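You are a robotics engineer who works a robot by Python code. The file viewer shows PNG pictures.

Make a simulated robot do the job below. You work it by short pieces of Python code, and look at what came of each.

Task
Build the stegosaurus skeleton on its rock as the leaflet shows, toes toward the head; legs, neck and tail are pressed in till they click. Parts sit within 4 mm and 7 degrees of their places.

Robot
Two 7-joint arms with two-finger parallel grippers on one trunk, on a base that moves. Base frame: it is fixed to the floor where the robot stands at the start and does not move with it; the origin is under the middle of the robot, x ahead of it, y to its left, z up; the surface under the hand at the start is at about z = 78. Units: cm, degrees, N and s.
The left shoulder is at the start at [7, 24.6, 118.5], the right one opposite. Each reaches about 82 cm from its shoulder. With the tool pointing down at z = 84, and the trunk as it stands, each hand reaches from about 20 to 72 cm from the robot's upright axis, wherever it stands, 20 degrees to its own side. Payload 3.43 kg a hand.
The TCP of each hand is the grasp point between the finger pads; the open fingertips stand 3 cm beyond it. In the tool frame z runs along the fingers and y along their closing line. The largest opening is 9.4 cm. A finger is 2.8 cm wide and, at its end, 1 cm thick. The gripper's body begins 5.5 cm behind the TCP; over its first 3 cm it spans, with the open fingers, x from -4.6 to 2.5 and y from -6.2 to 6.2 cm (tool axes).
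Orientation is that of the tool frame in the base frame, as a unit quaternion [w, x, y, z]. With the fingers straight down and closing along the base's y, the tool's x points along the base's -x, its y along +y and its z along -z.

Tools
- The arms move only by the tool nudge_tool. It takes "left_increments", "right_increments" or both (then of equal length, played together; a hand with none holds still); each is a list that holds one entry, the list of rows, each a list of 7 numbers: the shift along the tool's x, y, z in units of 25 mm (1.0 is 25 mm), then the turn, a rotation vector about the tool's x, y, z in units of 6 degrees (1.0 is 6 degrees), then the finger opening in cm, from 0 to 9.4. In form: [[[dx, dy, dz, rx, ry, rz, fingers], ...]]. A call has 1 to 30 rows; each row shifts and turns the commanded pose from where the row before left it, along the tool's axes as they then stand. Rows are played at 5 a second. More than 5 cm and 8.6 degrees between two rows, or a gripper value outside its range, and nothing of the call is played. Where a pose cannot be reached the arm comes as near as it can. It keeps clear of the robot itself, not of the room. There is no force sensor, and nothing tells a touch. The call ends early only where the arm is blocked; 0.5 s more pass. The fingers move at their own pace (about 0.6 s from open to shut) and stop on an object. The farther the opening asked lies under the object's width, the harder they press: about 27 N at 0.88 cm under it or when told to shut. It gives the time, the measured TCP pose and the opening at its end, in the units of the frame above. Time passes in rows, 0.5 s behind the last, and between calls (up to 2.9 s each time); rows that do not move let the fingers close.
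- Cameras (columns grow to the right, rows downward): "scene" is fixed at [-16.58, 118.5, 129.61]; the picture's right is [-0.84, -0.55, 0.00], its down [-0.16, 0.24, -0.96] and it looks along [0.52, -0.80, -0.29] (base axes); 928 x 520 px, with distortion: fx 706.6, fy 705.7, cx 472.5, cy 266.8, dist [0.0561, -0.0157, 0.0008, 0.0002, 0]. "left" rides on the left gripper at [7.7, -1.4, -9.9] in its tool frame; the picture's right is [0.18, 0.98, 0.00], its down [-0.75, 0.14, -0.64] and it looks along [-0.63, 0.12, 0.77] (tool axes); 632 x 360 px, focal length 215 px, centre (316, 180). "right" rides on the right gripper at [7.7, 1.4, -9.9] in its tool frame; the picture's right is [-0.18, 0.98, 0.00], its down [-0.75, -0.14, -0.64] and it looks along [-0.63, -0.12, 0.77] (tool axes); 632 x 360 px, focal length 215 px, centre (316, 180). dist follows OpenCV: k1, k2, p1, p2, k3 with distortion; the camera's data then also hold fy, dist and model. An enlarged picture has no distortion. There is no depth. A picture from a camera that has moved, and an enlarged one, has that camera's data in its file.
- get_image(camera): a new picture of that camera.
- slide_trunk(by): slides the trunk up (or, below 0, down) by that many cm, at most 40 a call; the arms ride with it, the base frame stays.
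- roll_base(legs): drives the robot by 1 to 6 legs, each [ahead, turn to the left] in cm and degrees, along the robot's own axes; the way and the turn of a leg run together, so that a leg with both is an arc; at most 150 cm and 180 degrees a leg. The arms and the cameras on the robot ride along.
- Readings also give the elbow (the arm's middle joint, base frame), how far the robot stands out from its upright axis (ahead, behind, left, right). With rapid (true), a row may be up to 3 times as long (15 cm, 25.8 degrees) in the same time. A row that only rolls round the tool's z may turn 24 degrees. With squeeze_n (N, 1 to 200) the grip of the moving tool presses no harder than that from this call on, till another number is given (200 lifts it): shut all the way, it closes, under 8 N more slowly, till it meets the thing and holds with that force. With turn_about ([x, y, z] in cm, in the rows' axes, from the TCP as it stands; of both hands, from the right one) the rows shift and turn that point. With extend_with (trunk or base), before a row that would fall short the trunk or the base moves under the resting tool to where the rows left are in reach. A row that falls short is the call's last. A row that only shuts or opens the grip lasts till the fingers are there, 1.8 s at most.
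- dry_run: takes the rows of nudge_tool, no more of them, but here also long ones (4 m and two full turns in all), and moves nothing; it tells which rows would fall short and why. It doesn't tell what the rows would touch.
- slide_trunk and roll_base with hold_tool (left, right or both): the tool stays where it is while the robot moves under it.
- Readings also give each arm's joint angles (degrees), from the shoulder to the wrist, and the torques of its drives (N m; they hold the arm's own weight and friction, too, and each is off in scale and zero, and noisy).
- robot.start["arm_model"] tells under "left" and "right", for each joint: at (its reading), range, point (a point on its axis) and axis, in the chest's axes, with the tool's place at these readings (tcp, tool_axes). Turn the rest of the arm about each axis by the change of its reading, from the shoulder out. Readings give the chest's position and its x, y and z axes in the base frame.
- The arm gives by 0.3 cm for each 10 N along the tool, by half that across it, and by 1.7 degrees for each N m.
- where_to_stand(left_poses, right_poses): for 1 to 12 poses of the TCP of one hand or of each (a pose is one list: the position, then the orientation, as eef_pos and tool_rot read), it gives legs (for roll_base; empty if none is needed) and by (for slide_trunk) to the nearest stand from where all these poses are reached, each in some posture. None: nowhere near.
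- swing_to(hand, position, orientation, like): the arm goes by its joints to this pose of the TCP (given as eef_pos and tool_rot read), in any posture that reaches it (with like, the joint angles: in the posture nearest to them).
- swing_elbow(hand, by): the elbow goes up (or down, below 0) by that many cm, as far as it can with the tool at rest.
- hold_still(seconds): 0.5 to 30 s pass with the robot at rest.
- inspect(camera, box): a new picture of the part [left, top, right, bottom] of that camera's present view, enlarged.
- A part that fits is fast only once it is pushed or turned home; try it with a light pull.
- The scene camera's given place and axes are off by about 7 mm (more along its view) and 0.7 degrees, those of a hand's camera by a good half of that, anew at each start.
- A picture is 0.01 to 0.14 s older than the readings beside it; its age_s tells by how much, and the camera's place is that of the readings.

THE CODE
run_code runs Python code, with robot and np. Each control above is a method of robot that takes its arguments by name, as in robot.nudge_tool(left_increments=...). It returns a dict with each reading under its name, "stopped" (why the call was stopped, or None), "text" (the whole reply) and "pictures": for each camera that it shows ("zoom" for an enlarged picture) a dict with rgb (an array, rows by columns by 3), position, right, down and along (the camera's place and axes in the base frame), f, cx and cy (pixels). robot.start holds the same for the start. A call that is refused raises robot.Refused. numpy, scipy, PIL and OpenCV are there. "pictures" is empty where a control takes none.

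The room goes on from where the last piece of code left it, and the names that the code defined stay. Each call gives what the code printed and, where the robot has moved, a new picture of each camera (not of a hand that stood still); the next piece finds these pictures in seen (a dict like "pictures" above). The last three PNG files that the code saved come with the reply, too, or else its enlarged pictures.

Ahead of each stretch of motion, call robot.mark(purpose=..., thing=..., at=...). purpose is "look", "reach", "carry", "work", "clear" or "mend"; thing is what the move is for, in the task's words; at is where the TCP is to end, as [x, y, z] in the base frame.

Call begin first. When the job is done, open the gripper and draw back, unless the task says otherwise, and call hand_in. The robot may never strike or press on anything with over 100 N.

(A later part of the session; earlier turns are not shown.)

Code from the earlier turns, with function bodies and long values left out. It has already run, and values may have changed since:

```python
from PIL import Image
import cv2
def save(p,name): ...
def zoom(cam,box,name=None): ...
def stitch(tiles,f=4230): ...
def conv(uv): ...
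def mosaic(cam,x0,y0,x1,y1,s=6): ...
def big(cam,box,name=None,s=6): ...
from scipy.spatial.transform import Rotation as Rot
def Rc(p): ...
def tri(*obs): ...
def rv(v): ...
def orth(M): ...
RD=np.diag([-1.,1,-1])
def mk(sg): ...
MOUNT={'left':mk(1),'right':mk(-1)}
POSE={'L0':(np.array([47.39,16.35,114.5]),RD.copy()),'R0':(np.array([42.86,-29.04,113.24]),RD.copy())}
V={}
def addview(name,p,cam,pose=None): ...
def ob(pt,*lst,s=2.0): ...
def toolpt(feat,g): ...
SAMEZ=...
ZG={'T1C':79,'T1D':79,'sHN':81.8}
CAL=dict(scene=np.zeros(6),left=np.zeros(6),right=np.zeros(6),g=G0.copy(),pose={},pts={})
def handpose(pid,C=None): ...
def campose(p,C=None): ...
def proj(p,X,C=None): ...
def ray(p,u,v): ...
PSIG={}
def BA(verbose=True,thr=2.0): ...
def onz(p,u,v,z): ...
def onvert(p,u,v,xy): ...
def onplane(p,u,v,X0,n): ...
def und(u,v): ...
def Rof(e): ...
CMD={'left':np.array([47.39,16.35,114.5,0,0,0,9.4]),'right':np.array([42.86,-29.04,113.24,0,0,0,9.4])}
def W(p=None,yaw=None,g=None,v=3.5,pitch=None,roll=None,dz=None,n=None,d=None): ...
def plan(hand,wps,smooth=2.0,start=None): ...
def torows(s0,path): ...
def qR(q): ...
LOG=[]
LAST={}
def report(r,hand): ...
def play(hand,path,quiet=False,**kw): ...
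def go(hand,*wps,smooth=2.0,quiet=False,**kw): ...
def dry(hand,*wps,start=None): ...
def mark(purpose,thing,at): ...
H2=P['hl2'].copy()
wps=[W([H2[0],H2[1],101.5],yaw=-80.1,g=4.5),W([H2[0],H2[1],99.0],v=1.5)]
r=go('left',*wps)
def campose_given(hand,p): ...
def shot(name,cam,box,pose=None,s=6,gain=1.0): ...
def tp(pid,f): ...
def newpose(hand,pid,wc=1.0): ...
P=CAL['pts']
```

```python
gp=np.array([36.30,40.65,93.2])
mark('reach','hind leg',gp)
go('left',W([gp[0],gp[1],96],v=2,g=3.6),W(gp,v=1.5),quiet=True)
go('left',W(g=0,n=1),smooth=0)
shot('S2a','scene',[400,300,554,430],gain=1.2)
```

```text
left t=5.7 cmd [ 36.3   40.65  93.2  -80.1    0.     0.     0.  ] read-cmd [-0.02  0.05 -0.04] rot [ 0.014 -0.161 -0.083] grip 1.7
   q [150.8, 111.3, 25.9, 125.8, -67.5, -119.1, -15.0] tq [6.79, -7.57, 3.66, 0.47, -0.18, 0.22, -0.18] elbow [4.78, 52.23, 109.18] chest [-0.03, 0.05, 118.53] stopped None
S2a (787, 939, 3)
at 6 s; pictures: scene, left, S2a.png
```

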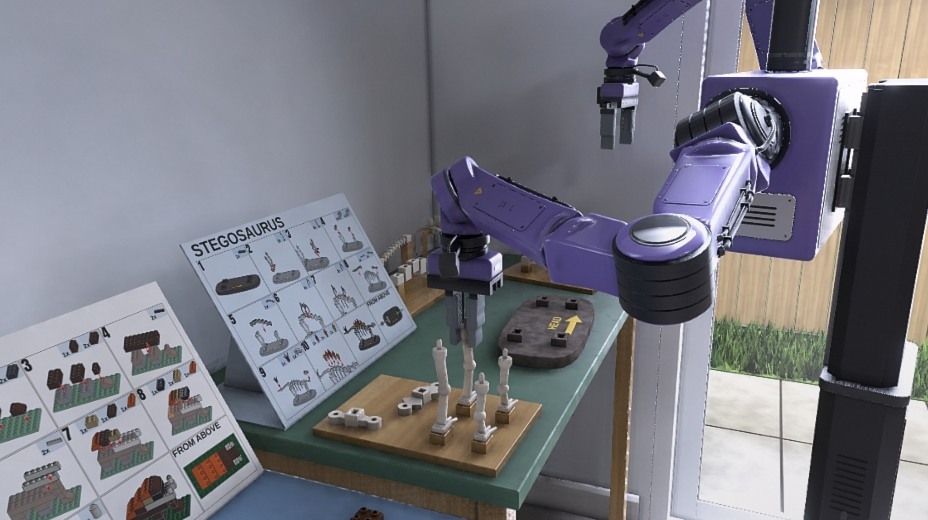

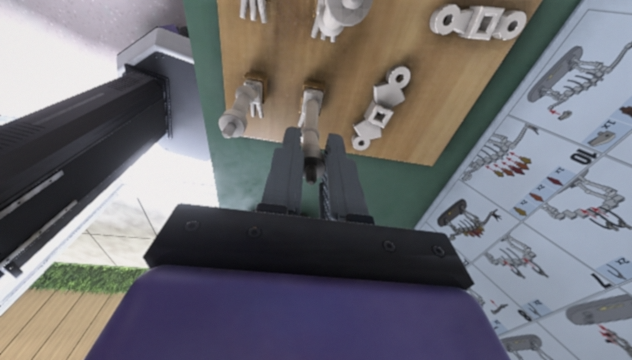

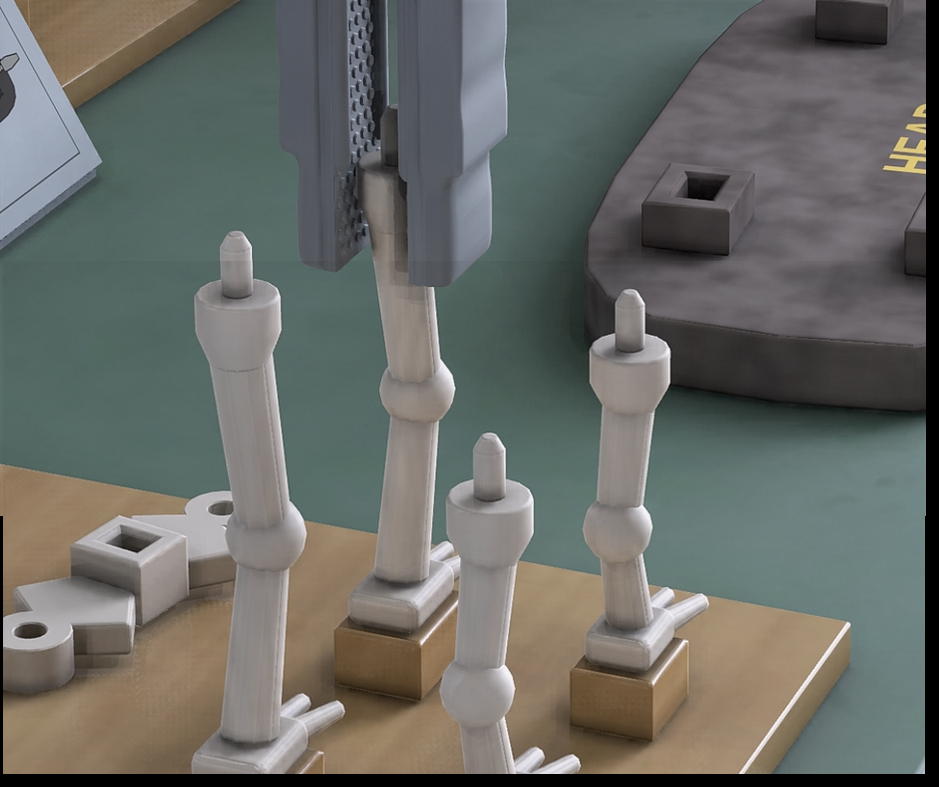

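```python
YAWR=15.95
s=P['sHF'].copy()
mark('carry','hind leg',[s[0],s[1],94.2])
go('left',W(dz=2,v=1.2),W(dz=3.5,v=2.5),W([s[0],s[1]+1.5,98.7],yaw=YAWR-90),W([s[0],s[1],96.6],v=1.5))
newpose('left','L2')
shot('L2a','left',[235,20,395,170],'L2',s=6,gain=1.3)
shot('S2b','scene',[450,220,604,370],gain=1.3)
```

```text
left t=9.2 cmd [ 42.841  14.457  96.6   -74.05    0.      0.      0.   ] read-cmd [ 0.029  0.113 -0.02 ] rot [ 0.275 -0.207  0.15 ] grip 1.7
   q [126.6, 36.1, 45.3, 118.2, -52.3, -70.2, 11.0] tq [13.99, 0.3, 3.19, -3.46, -0.34, 0.28, -0.14] elbow [27.96, 39.88, 131.53] chest [-0.01, 0.05, 118.56] stopped None
L2 cam-cmd [-0.094  0.141  0.013] read-cmd [ 0.029  0.113 -0.02 ] rot [ 0.224 -0.223  0.13 ]
L2a (910, 970, 3)
S2b (906, 938, 3)
at 9 s; pictures: scene, left, L2a.png, S2b.png
```

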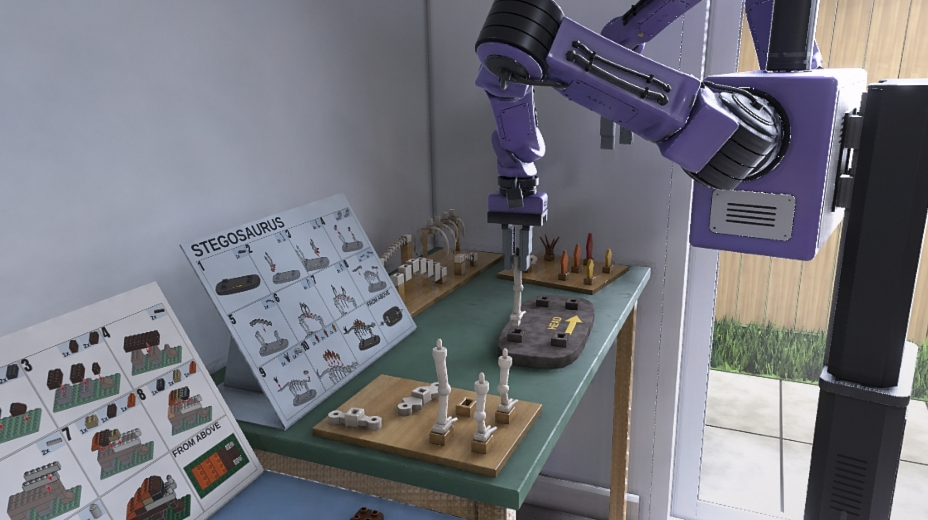

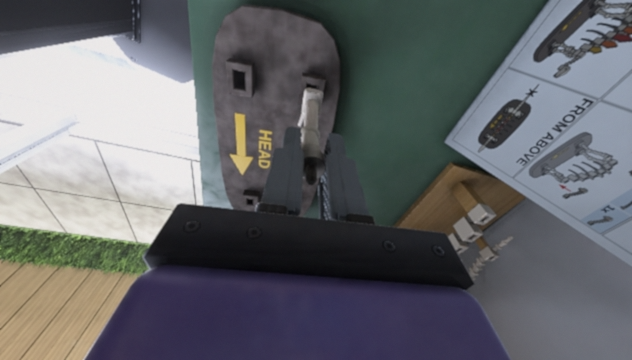

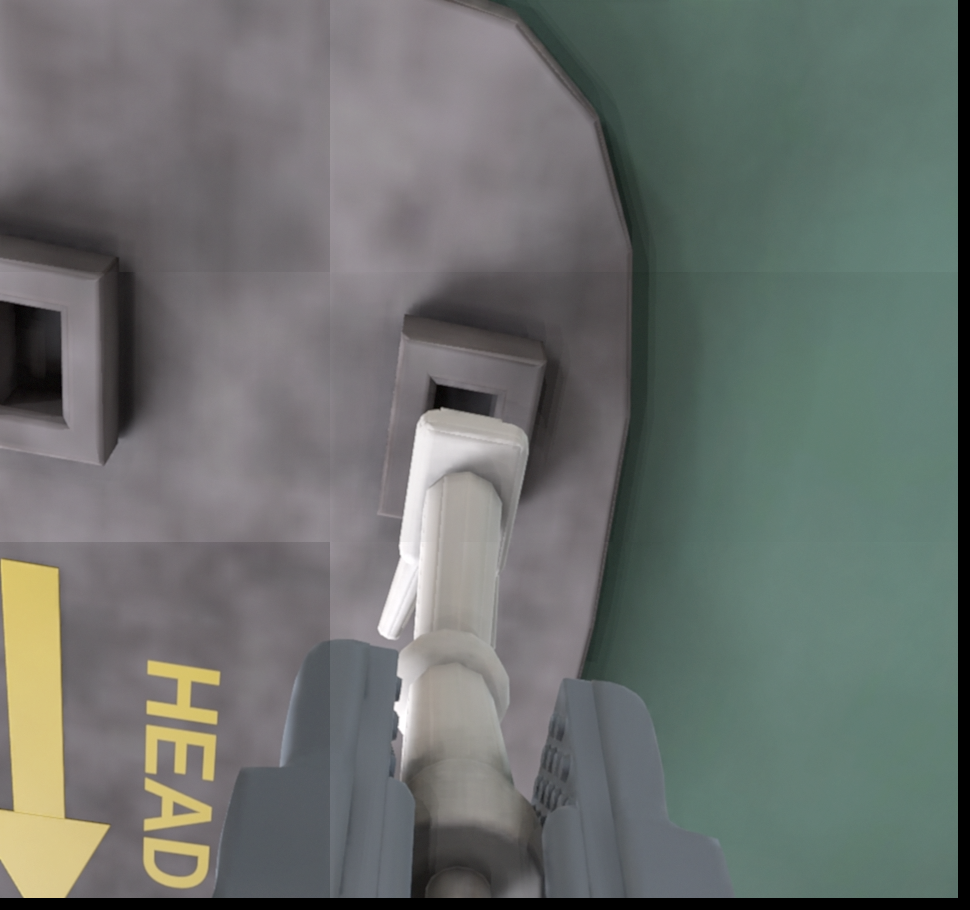

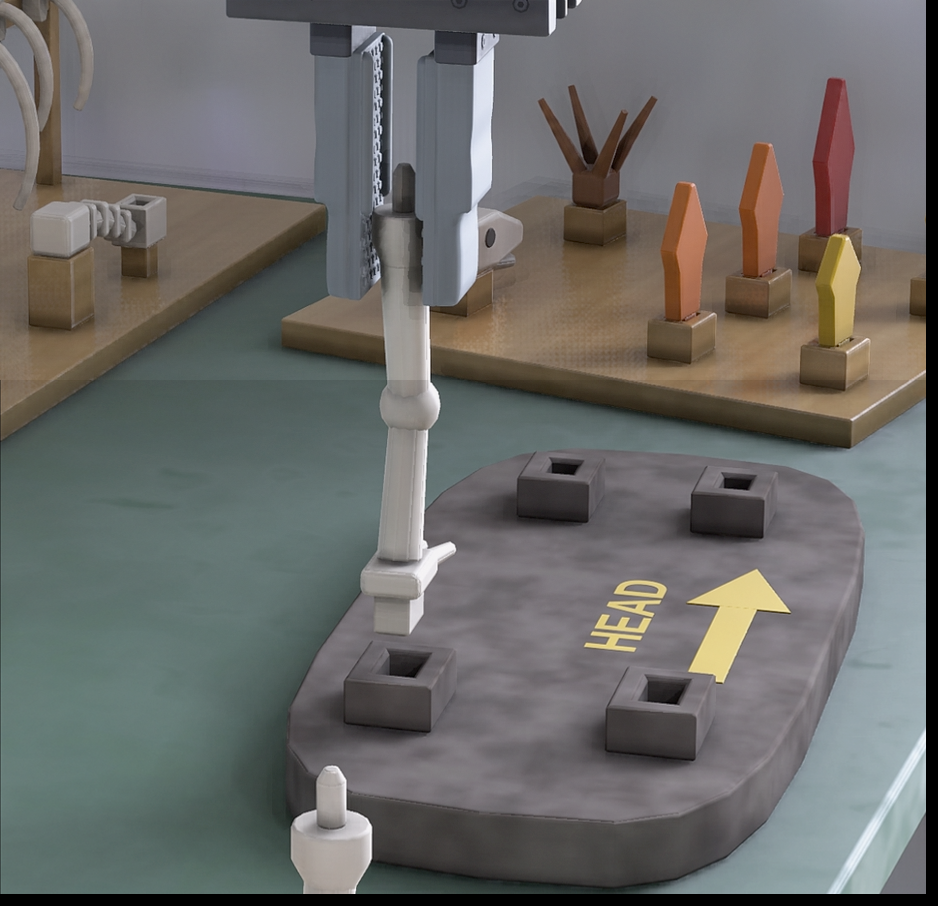

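```python
def crop(view,box,k=4,name=None,gain=1.0,marks=None,lines=None,grid=20):
    p=V[view] if isinstance(view,str) else view
    x0,y0,x1,y1=map(int,box);im=p['rgb'][y0:y1,x0:x1]
    if gain!=1: im=np.clip(255*(im/255.)**(1/gain),0,255).astype(np.uint8)
    im=cv2.resize(im,None,fx=k,fy=k,interpolation=cv2.INTER_CUBIC)
    if grid:
        for x in range((x0//grid+1)*grid,x1,grid):
            cv2.line(im,((x-x0)*k,0),((x-x0)*k,8),(255,255,0),1);cv2.putText(im,str(x),((x-x0)*k-12,20),0,0.38,(255,255,0),1)
        for y in range((y0//grid+1)*grid,y1,grid):
            cv2.line(im,(0,(y-y0)*k),(8,(y-y0)*k),(255,255,0),1);cv2.putText(im,str(y),(10,(y-y0)*k+4),0,0.38,(255,255,0),1)
    f=lambda X:tuple(int(round(c*16)) for c in (proj(p,X)-[x0,y0])*k-0.5)
    for X in marks or []: cv2.circle(im,f(X),40,(255,0,0),1,cv2.LINE_AA,4)
    for ln,col in lines or []:
        for a,b in zip(ln[:-1],ln[1:]): cv2.line(im,f(a),f(b),col,1,cv2.LINE_AA,4)
    if name: Image.fromarray(im).save(name+'.png')
    return im
def side(name,*ims):
    h=max(i.shape[0] for i in ims);Image.fromarray(np.hstack([np.pad(i,((0,h-i.shape[0]),(0,4),(0,0))) for i in ims])).save(name+'.png')
def axes(yaw):
    a=np.radians(yaw);return np.array([np.cos(a),np.sin(a),0]),np.array([np.sin(a),-np.cos(a),0])  # lateral (away from robot), toward head
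def rect(c,wl,wa,yaw):
    U,A=axes(yaw);return [np.array(c)+U*i*wl/2+A*j*wa/2 for i,j in [(-1,-1),(1,-1),(1,1),(-1,1),(-1,-1)]]
def boxl(c,wl,wa,h,yaw,col):
    t=rect(c,wl,wa,yaw);b=[x-[0,0,h] for x in t];return [(t,col),(b,col)]+[([x,y],col) for x,y in zip(t[:4],b[:4])]
def circ(c,d): return [np.array(c)+d/2*np.array([np.cos(a),np.sin(a),0]) for a in np.linspace(0,2*np.pi,33)]
RED,GRN,BLU,YEL=(255,0,0),(0,255,0),(0,160,255),(255,255,0)
U,A=axes(YAWR)
def rk(X,o): d=np.array(X)-o;return np.array([d@U,d@A,d[2]])
for nm,o in dict(pegL=[(S2:=V['S2b'],374,632),(V['L2a'],501,418)],pegR=[(S2,409,635),(V['L2a'],441,408)],soL=[(S2,379,669),(V['L2a'],505,394)],soR=[(S2,420,674),(V['L2a'],431,376)]).items():
    X,e=tri(*o);print(nm,rk(X,P['sHF']),e)
ln=[(rect(P['sHF'],1.25,1.85,YAWR),GRN),(rect(P['sHF'],2.4,3.0,YAWR),GRN)]+boxl(P['sHF']+[0,0,2.45],1.0,1.6,1.2,YAWR,RED)
side('c',crop('S2b',[330,540,480,740],4,lines=ln,gain=1.3),crop('L2a',[370,300,570,560],3,lines=ln))
```

```text
pegL [ 0.609 -0.995  1.318] [0.01, 0.01]
pegR [-0.474 -0.973  1.327] [0.01, 0.01]
soL [ 0.57  -1.054  0.152] [0.14, 0.14]
soR [-0.778 -1.128  0.158] [0.09, 0.09]
at 9 s; pictures: c.png
```

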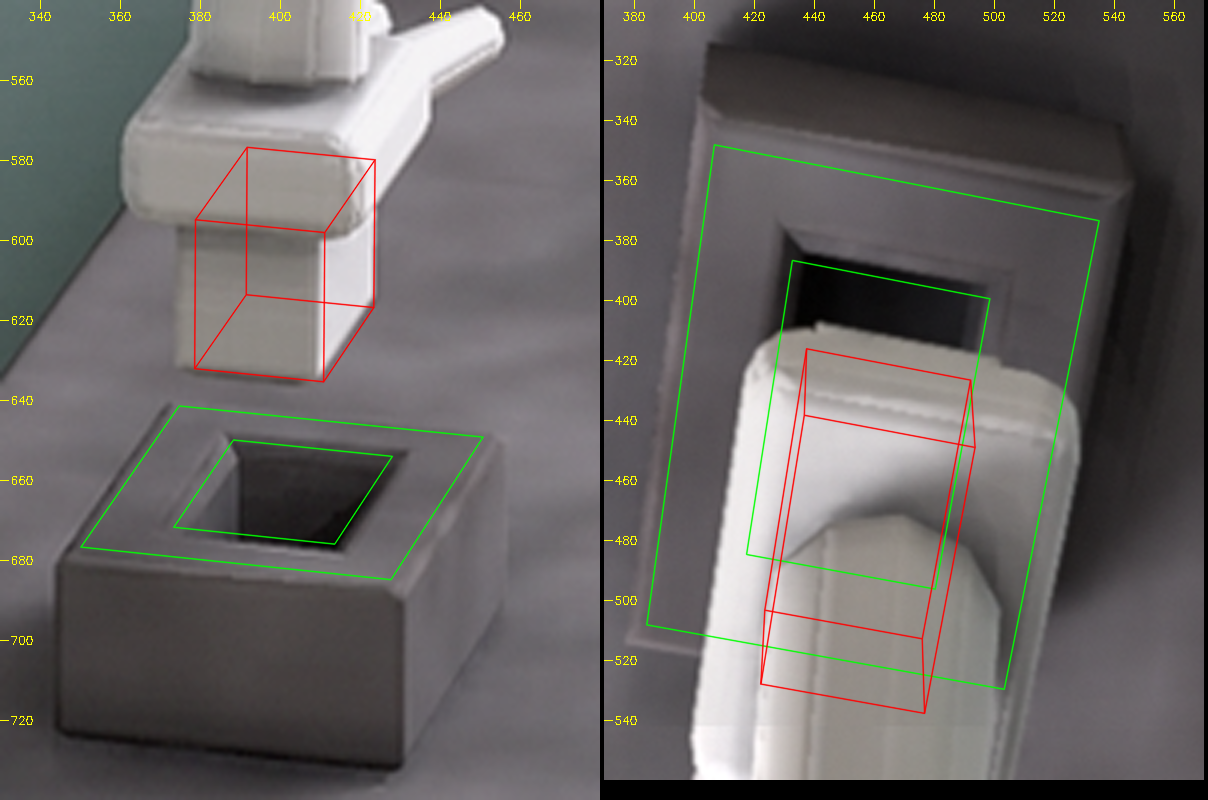

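```python
c=CMD['left'][:3]-0.06*U+0.13*A
mark('work','hind leg',[c[0],c[1],93.6])
go('left',W([c[0],c[1],95.7],v=0.6),W([c[0],c[1],94.3],v=0.5),W([c[0],c[1],93.6],v=0.3),smooth=1)
shot('S3b','scene',[450,220,604,370],gain=1.3)
```

```text
left t=11.1 cmd [ 42.819  14.315  93.6   -74.05    0.      0.      0.   ] read-cmd [0.081 0.095 0.38 ] rot [ 0.205 -0.298  0.058] grip 1.7
   q [123.2, 35.1, 44.7, 117.4, -56.3, -67.5, 11.5] tq [10.58, -0.1, 1.93, -1.73, 0.15, 0.99, -0.13] elbow [28.84, 39.51, 130.07] chest [-0.0, 0.03, 118.41] stopped None
S3b (906, 938, 3)
at 11 s; pictures: scene, left, S3b.png
```

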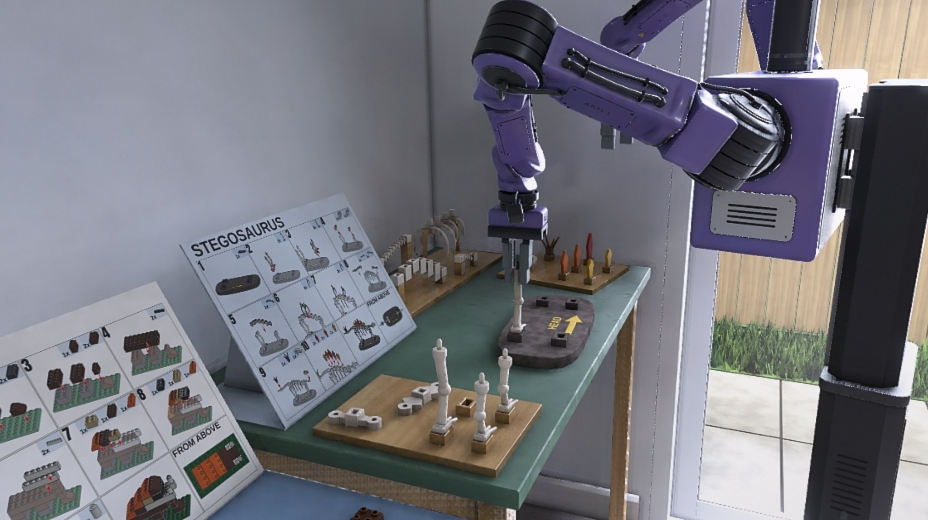

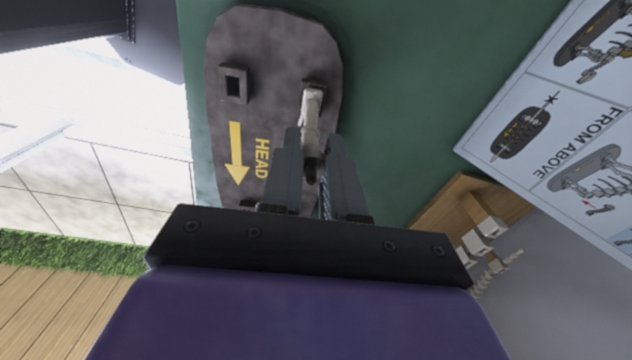

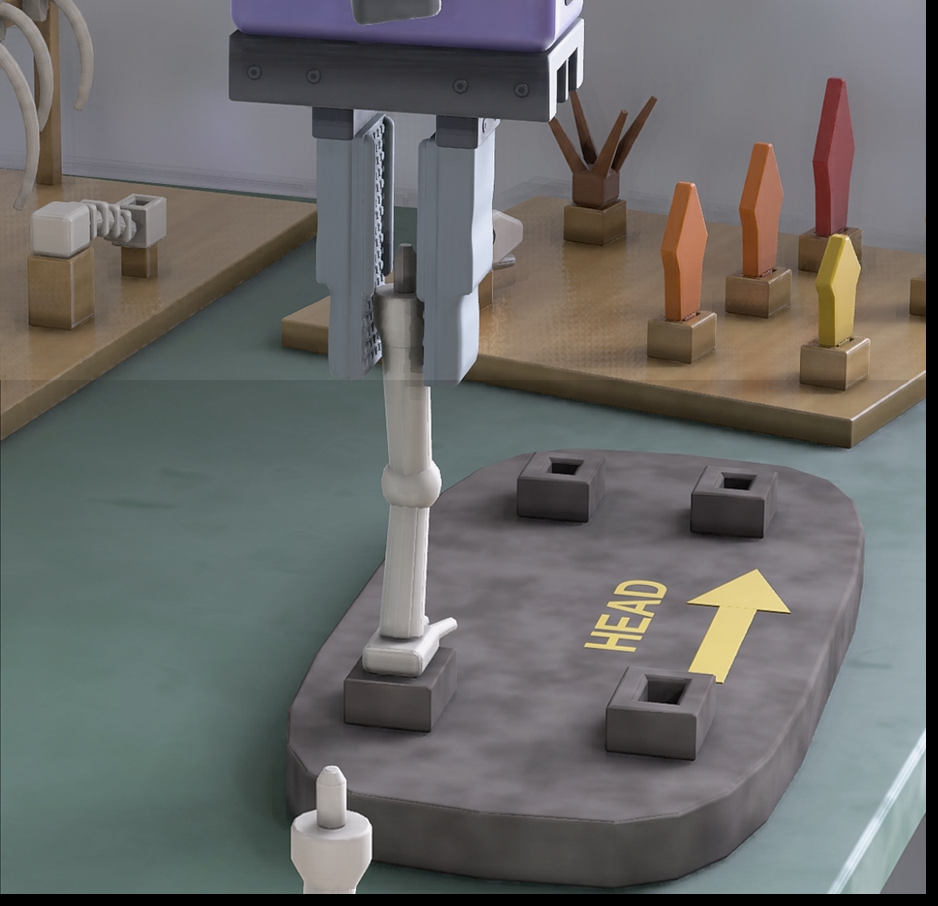

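```python
print(onvert(V['S3b'],410,675,P['sHF']-1.25*A-0.3*U),onvert(V['S2b'],410,598,P['sHF']-1.38*A-0.24*U),onvert(V['S3b'],404,244,P['sHF']),onvert(V['S2b'],404,163,P['sHF']))
c=CMD['left'][:3].copy()
mark('work','hind leg',[c[0],c[1],94.4])
go('left',W([c[0],c[1],94.4],v=0.4),smooth=0)
shot('S4b','scene',[450,220,604,370],gain=1.3)
side('c',crop('S3b',[330,590,480,750],4,gain=1.3),crop('S4b',[330,590,480,750],4,gain=1.3))
```

```text
[41.964 15.437 81.778] [41.923 15.543 84.297] [42.834 14.453 94.914] [42.848 14.461 97.388]
left t=11.8 cmd [ 42.819  14.315  94.4   -74.05    0.      0.      0.   ] read-cmd [ 0.081  0.125 -0.42 ] rot [ 0.274 -0.207  0.058] grip 1.7
   q [123.6, 35.1, 44.5, 117.8, -56.2, -67.4, 11.7] tq [16.21, 0.66, 4.82, -3.14, 0.47, 0.57, -0.23] elbow [28.77, 39.67, 130.17] chest [0.08, 0.05, 118.39] stopped None
S4b (906, 938, 3)
at 12 s; pictures: scene, S4b.png, c.png
```

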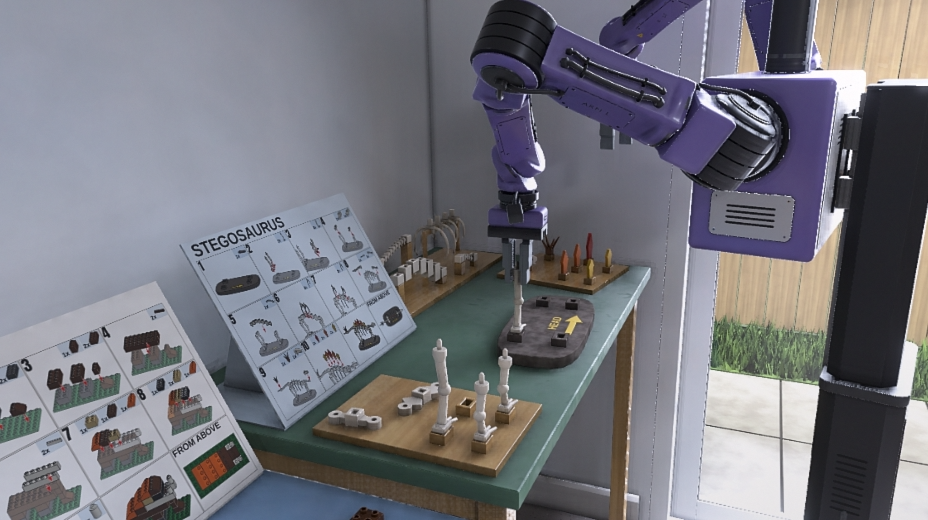

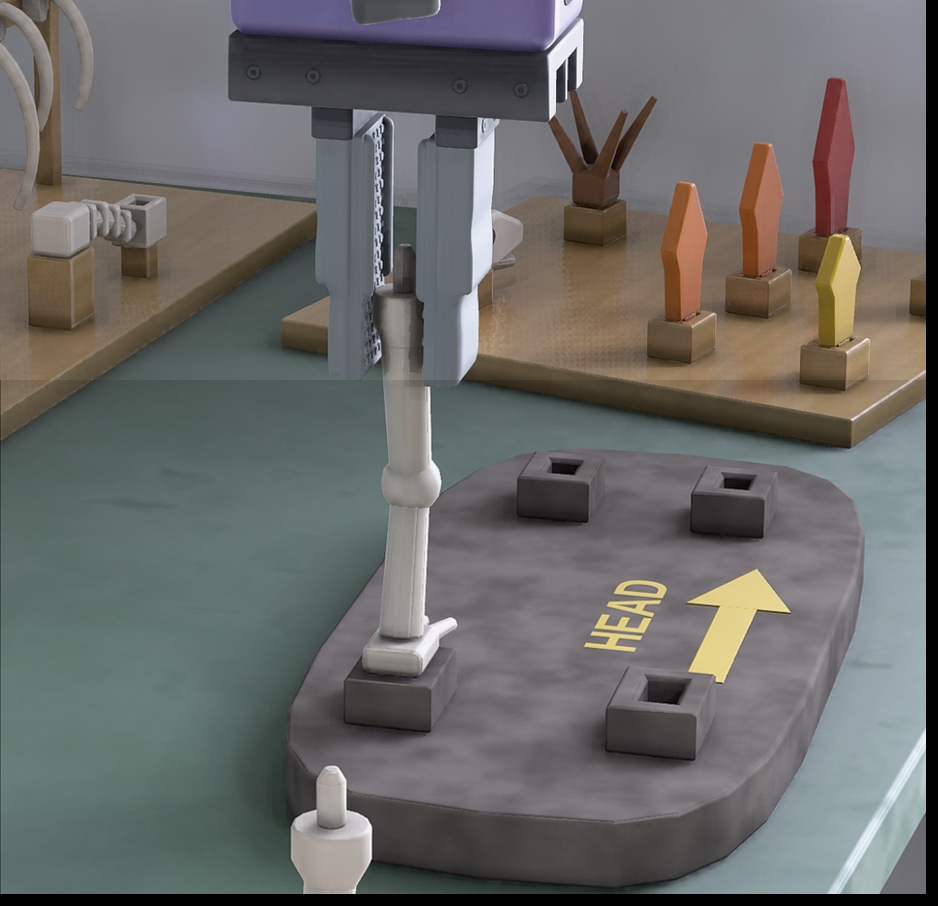

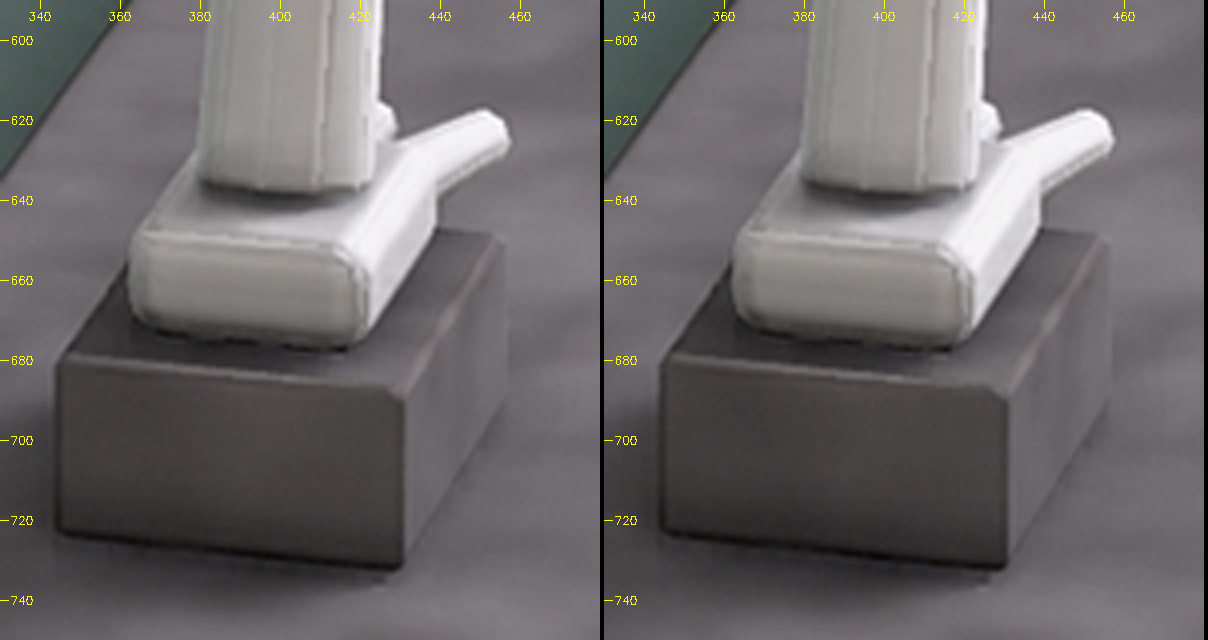

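```python
c=CMD['left'][:3].copy()
mark('clear','hind leg',[c[0],c[1],99.5])
go('left',W([c[0],c[1],94.1],g=3.6,n=2),smooth=0,quiet=True)
gp=np.array([P['hl1'][0]+0.04,P['hl1'][1]+0.03,93.2])
mark('reach','second hind leg',gp)
go('left',W(dz=5.9,v=2.5),W([gp[0],gp[1],99.8],yaw=-80.1),W([gp[0],gp[1],96],v=1.8),W(gp,v=1.3))
shot('S5a','scene',[380,300,534,450],gain=1.2)
```

```text
left t=16.8 cmd [ 34.834  49.01   93.2   -80.1     0.      0.      3.6  ] read-cmd [ 0.046  0.14  -0.03 ] rot [ 0.     0.    -0.083] grip 3.64
   q [147.0, 120.2, 38.0, 117.6, -66.3, -128.0, -27.2] tq [5.77, -7.53, 3.85, 1.11, -0.35, 0.28, -0.21] elbow [1.97, 50.39, 106.33] chest [0.09, -0.06, 118.38] stopped None
S5a (906, 939, 3)
at 17 s; pictures: scene, left, S5a.png
```

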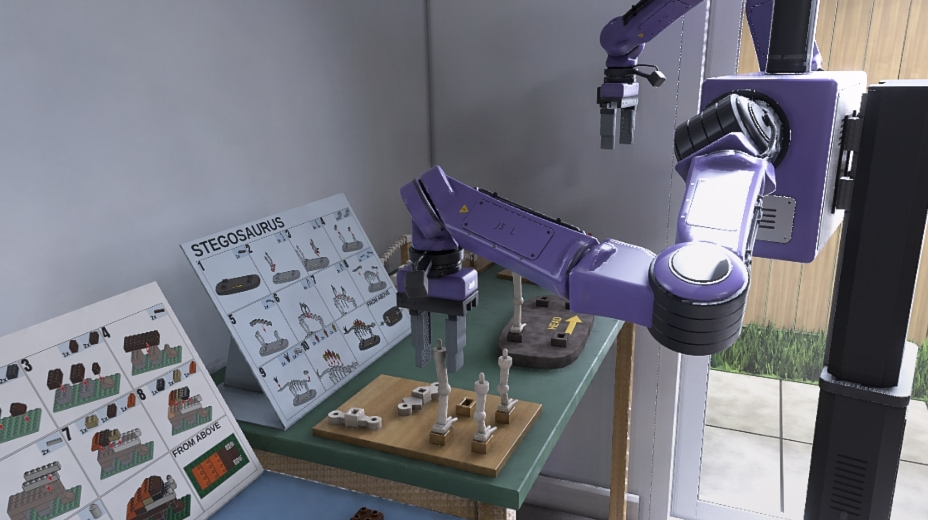

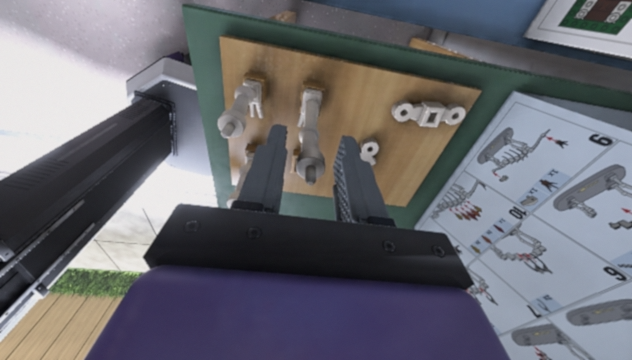

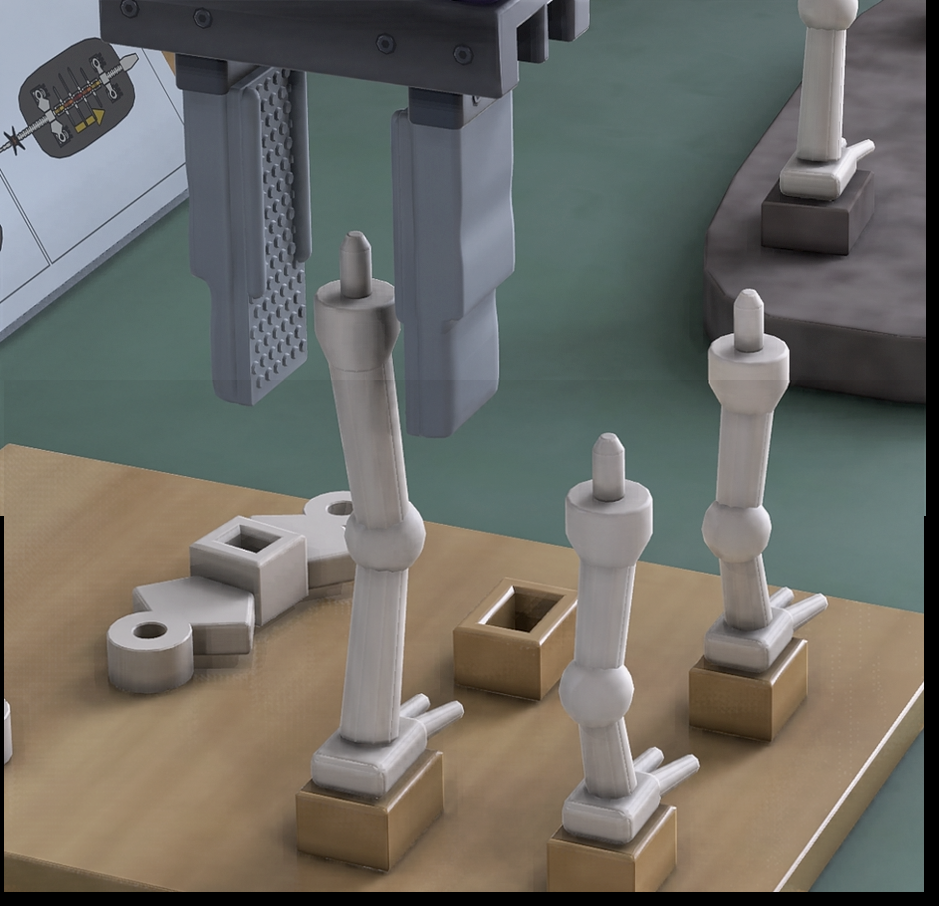

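```python
go('left',W(g=0,n=1),smooth=0,quiet=True)
s=P['sHF']-8.0*U
mark('carry','second hind leg',[s[0],s[1],94.1])
go('left',W(dz=2,v=1.2),W(dz=3.5,v=2.5),W([s[0],s[1]+1.5,98.7],yaw=YAWR-90),W([s[0],s[1]-0.08,96.4],v=1.5))
newpose('left','L3')
shot('L3a','left',[260,40,420,150],'L3',s=6,gain=1.3)
shot('S6b','scene',[470,220,624,370],gain=1.3)
```

```text
left t=21.4 cmd [ 35.149  12.178  96.4   -74.05    0.      0.      0.   ] read-cmd [ 0.111 -0.038  0.01 ] rot [ 0.     0.    -0.263] grip 1.72
   q [127.1, 37.7, 49.0, 132.2, -58.1, -70.3, 25.8] tq [12.39, 1.05, 2.97, -2.8, -0.29, 0.26, -0.19] elbow [27.68, 40.42, 131.56] chest [-0.02, -0.08, 118.48] stopped None
L3 cam-cmd [-0.195  0.086 -0.056] read-cmd [ 0.111 -0.038  0.01 ] rot [ 0.05   0.029 -0.248]
L3a (670, 970, 3)
S6b (906, 938, 3)
at 21 s; pictures: scene, left, L3a.png, S6b.png
```

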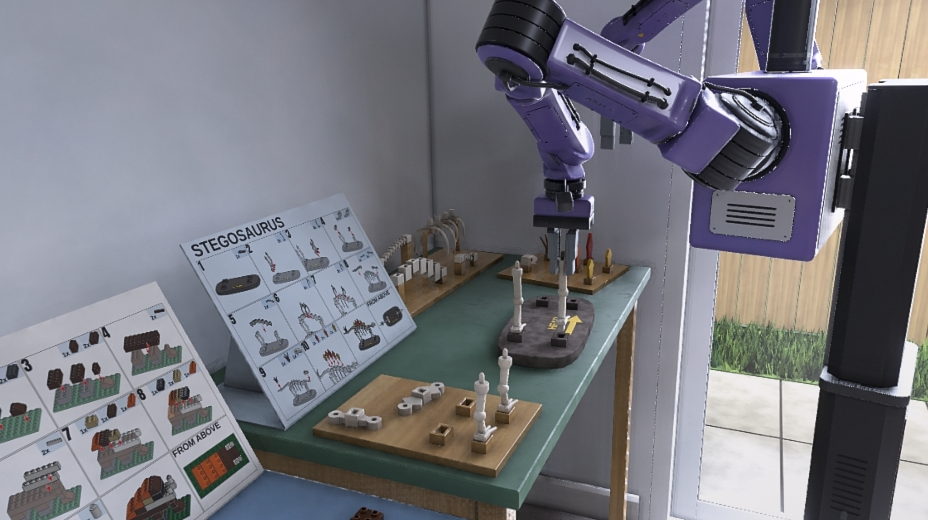

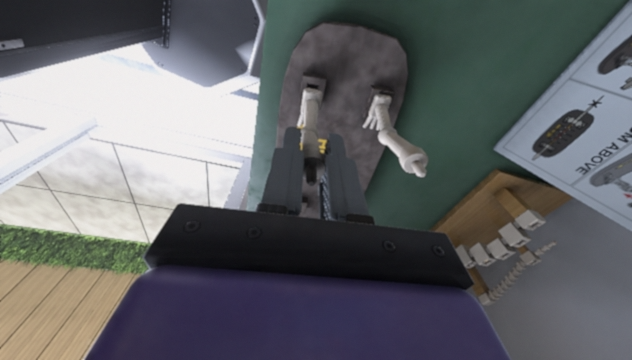

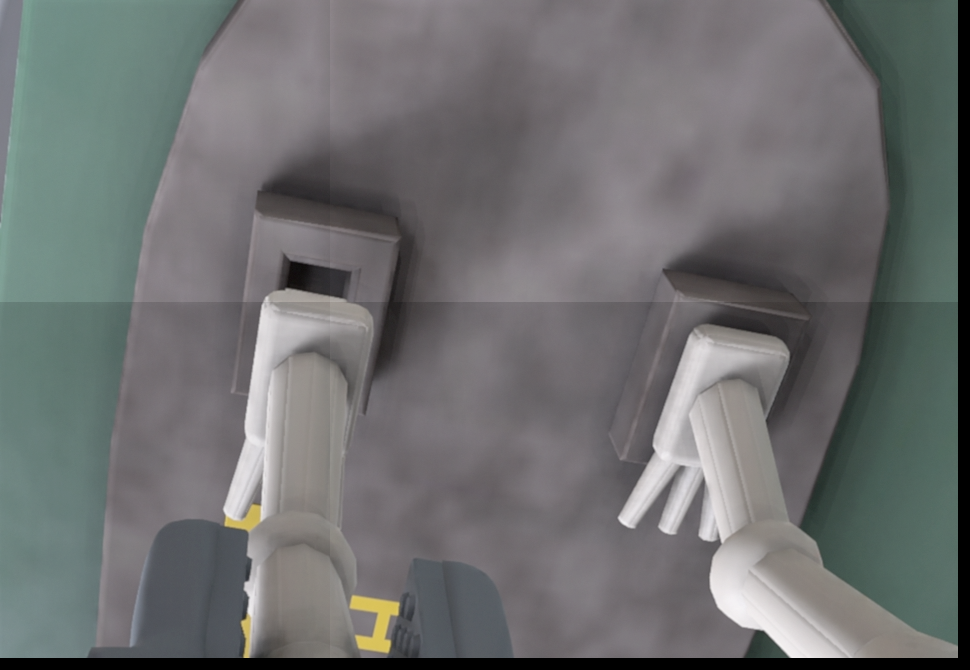

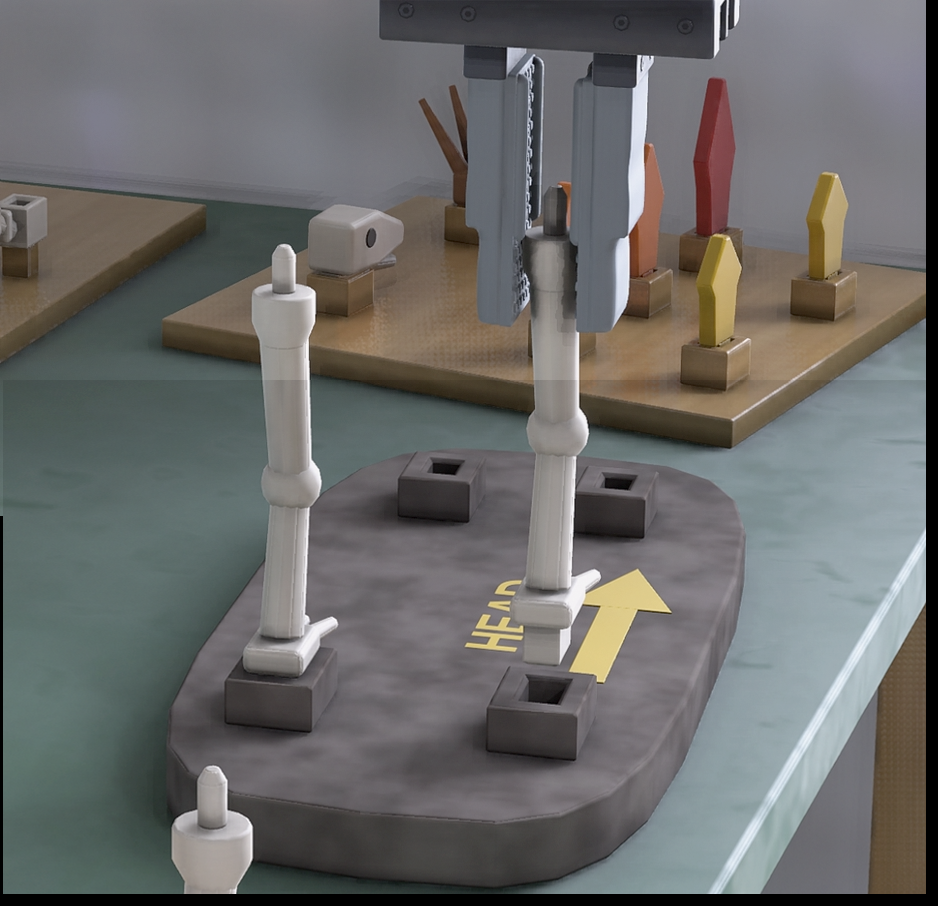

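```python
sN=P['sHF']-8.0*U
for nm,o in dict(pegL=[(V['S6b'],524,662),(V['L3a'],347,299)],pegR=[(V['S6b'],559,665),(V['L3a'],286,289)]).items():
    X,e=tri(*o);print(nm,rk(X,sN),e)
ln=[(rect(sN,1.55,2.2,YAWR),GRN),(rect(sN,2.65,3.3,YAWR),GRN)]+boxl(sN+[0,0,2.3],1.08,1.7,1.2,YAWR,RED)
side('c',crop('S6b',[470,570,620,770],4,lines=ln,gain=1.3),crop('L3a',[220,170,420,430],3,lines=ln))
```

```text
pegL [ 0.43  -0.817  1.165] [0.01, 0.01]
pegR [-0.643 -0.804  1.18 ] [0.02, 0.02]
at 21 s; pictures: c.png
```

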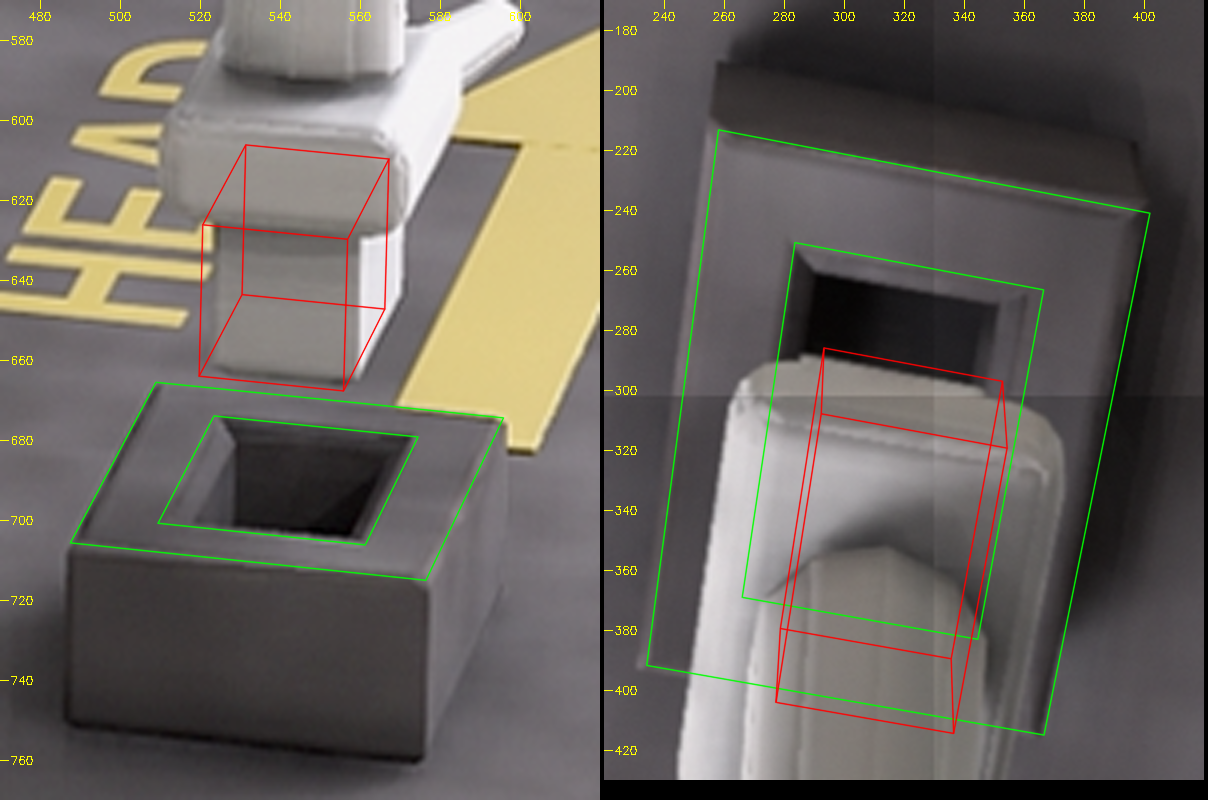

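```python
def press(hand,thing,xy,zseat,over=0.6,pull=0.25,zin=None):
    mark('work',thing,[xy[0],xy[1],zseat])
    zin=zin if zin is not None else zseat+1.5
    r=go(hand,W([xy[0],xy[1],zin],v=0.6),W([xy[0],xy[1],zseat+0.2],v=0.5),W([xy[0],xy[1],zseat-over],v=0.3),smooth=1)
    z1=r[hand+'_eef_pos'][2]
    if z1>zseat+0.3: print('NOT SEATED',z1);return False
    r=go(hand,W([xy[0],xy[1],zseat+pull],v=0.45),smooth=0)
    print('z pressed',z1,'z pulled',r[hand+'_eef_pos'][2]);return True
c=CMD['left'][:3]+0.08*U-0.03*A
press('left','second hind leg',c,94.1)
shot('S7b','scene',[470,250,624,336+20],gain=1.3)
```

```text
left t=23.3 cmd [ 35.217  12.229  93.5   -74.05    0.      0.      0.   ] read-cmd [-0.077  0.061  0.5  ] rot [ 0.114 -0.229 -0.263] grip 1.72
   q [124.2, 36.2, 46.9, 131.5, -63.2, -67.1, 26.4] tq [8.74, 0.07, 0.9, -1.94, -0.3, 0.68, -0.22] elbow [28.6, 39.87, 130.9] chest [-0.18, 0.12, 118.58] stopped None
left t=24.1 cmd [ 35.217  12.229  94.35  -74.05    0.      0.      0.   ] read-cmd [-0.047  0.101 -0.35 ] rot [ 0.022 -0.16  -0.263] grip 1.72
   q [124.1, 36.9, 47.5, 131.8, -62.8, -68.0, 26.6] tq [14.43, 1.87, 4.1, -3.98, -0.55, -0.05, -0.2] elbow [28.52, 40.17, 130.39] chest [0.06, 0.09, 118.31] stopped None
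z pressed 94.0 z pulled 94.0
S7b (643, 938, 3)
at 24 s; pictures: scene, left, S7b.png
```

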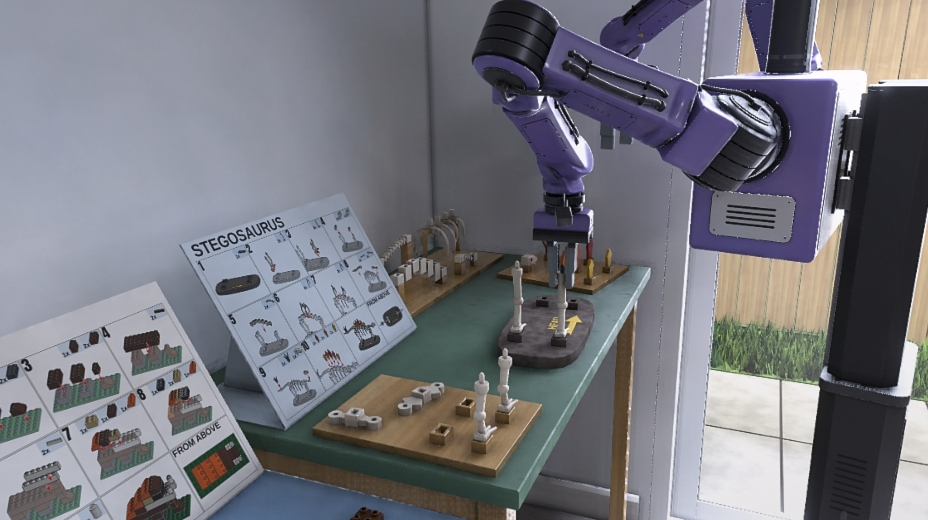

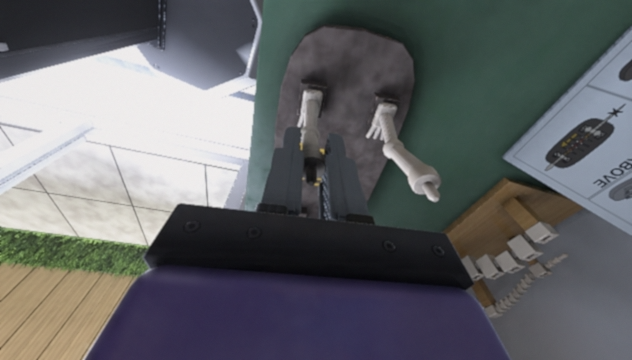

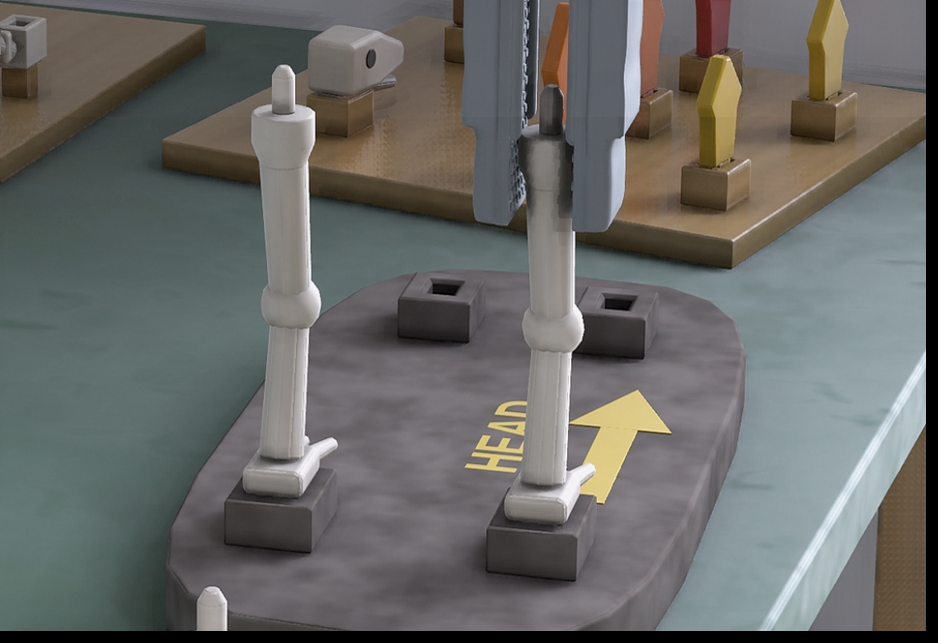

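```python
def release(hand,thing,z,g,n=2):
    c=CMD[hand][:3].copy();mark('clear',thing,[c[0],c[1],z])
    go(hand,W([c[0],c[1],z],g=g,n=n),smooth=0,quiet=True)
release('left','second hind leg',94.1,3.6)
gp=np.array([P['fl2'][0]+0.04,P['fl2'][1],89.4])
mark('reach','front leg',gp)
go('left',W(dz=5.5,v=2.5),W([34,20,99.6]),W([gp[0],gp[1],96],yaw=-80.1),W([gp[0],gp[1],92],v=1.8),W(gp,v=1.3))
newpose('left','L4')
shot('L4a','left',[235,0,395,170],'L4',s=6,gain=1.3)
shot('S8a','scene',[430,300,584,450],gain=1.2)
```

```text
left t=28.6 cmd [ 30.414  39.552  89.4   -80.1     0.      0.      3.6  ] read-cmd [ 0.026 -0.072 -0.05 ] rot [-0.074 -0.088 -0.083] grip 3.65
   q [143.8, 132.0, 29.8, 135.2, -76.1, -129.9, -15.7] tq [3.79, -4.95, 2.42, 2.25, -0.32, 0.13, -0.16] elbow [-2.06, 47.2, 102.34] chest [-0.09, 0.09, 118.54] stopped None
L4 cam-cmd [-0.253  0.13   0.004] read-cmd [ 0.026 -0.072 -0.05 ] rot [-0.036 -0.089 -0.072]
L4a (1030, 970, 3)
S8a (906, 939, 3)
at 29 s; pictures: scene, left, L4a.png, S8a.png
```

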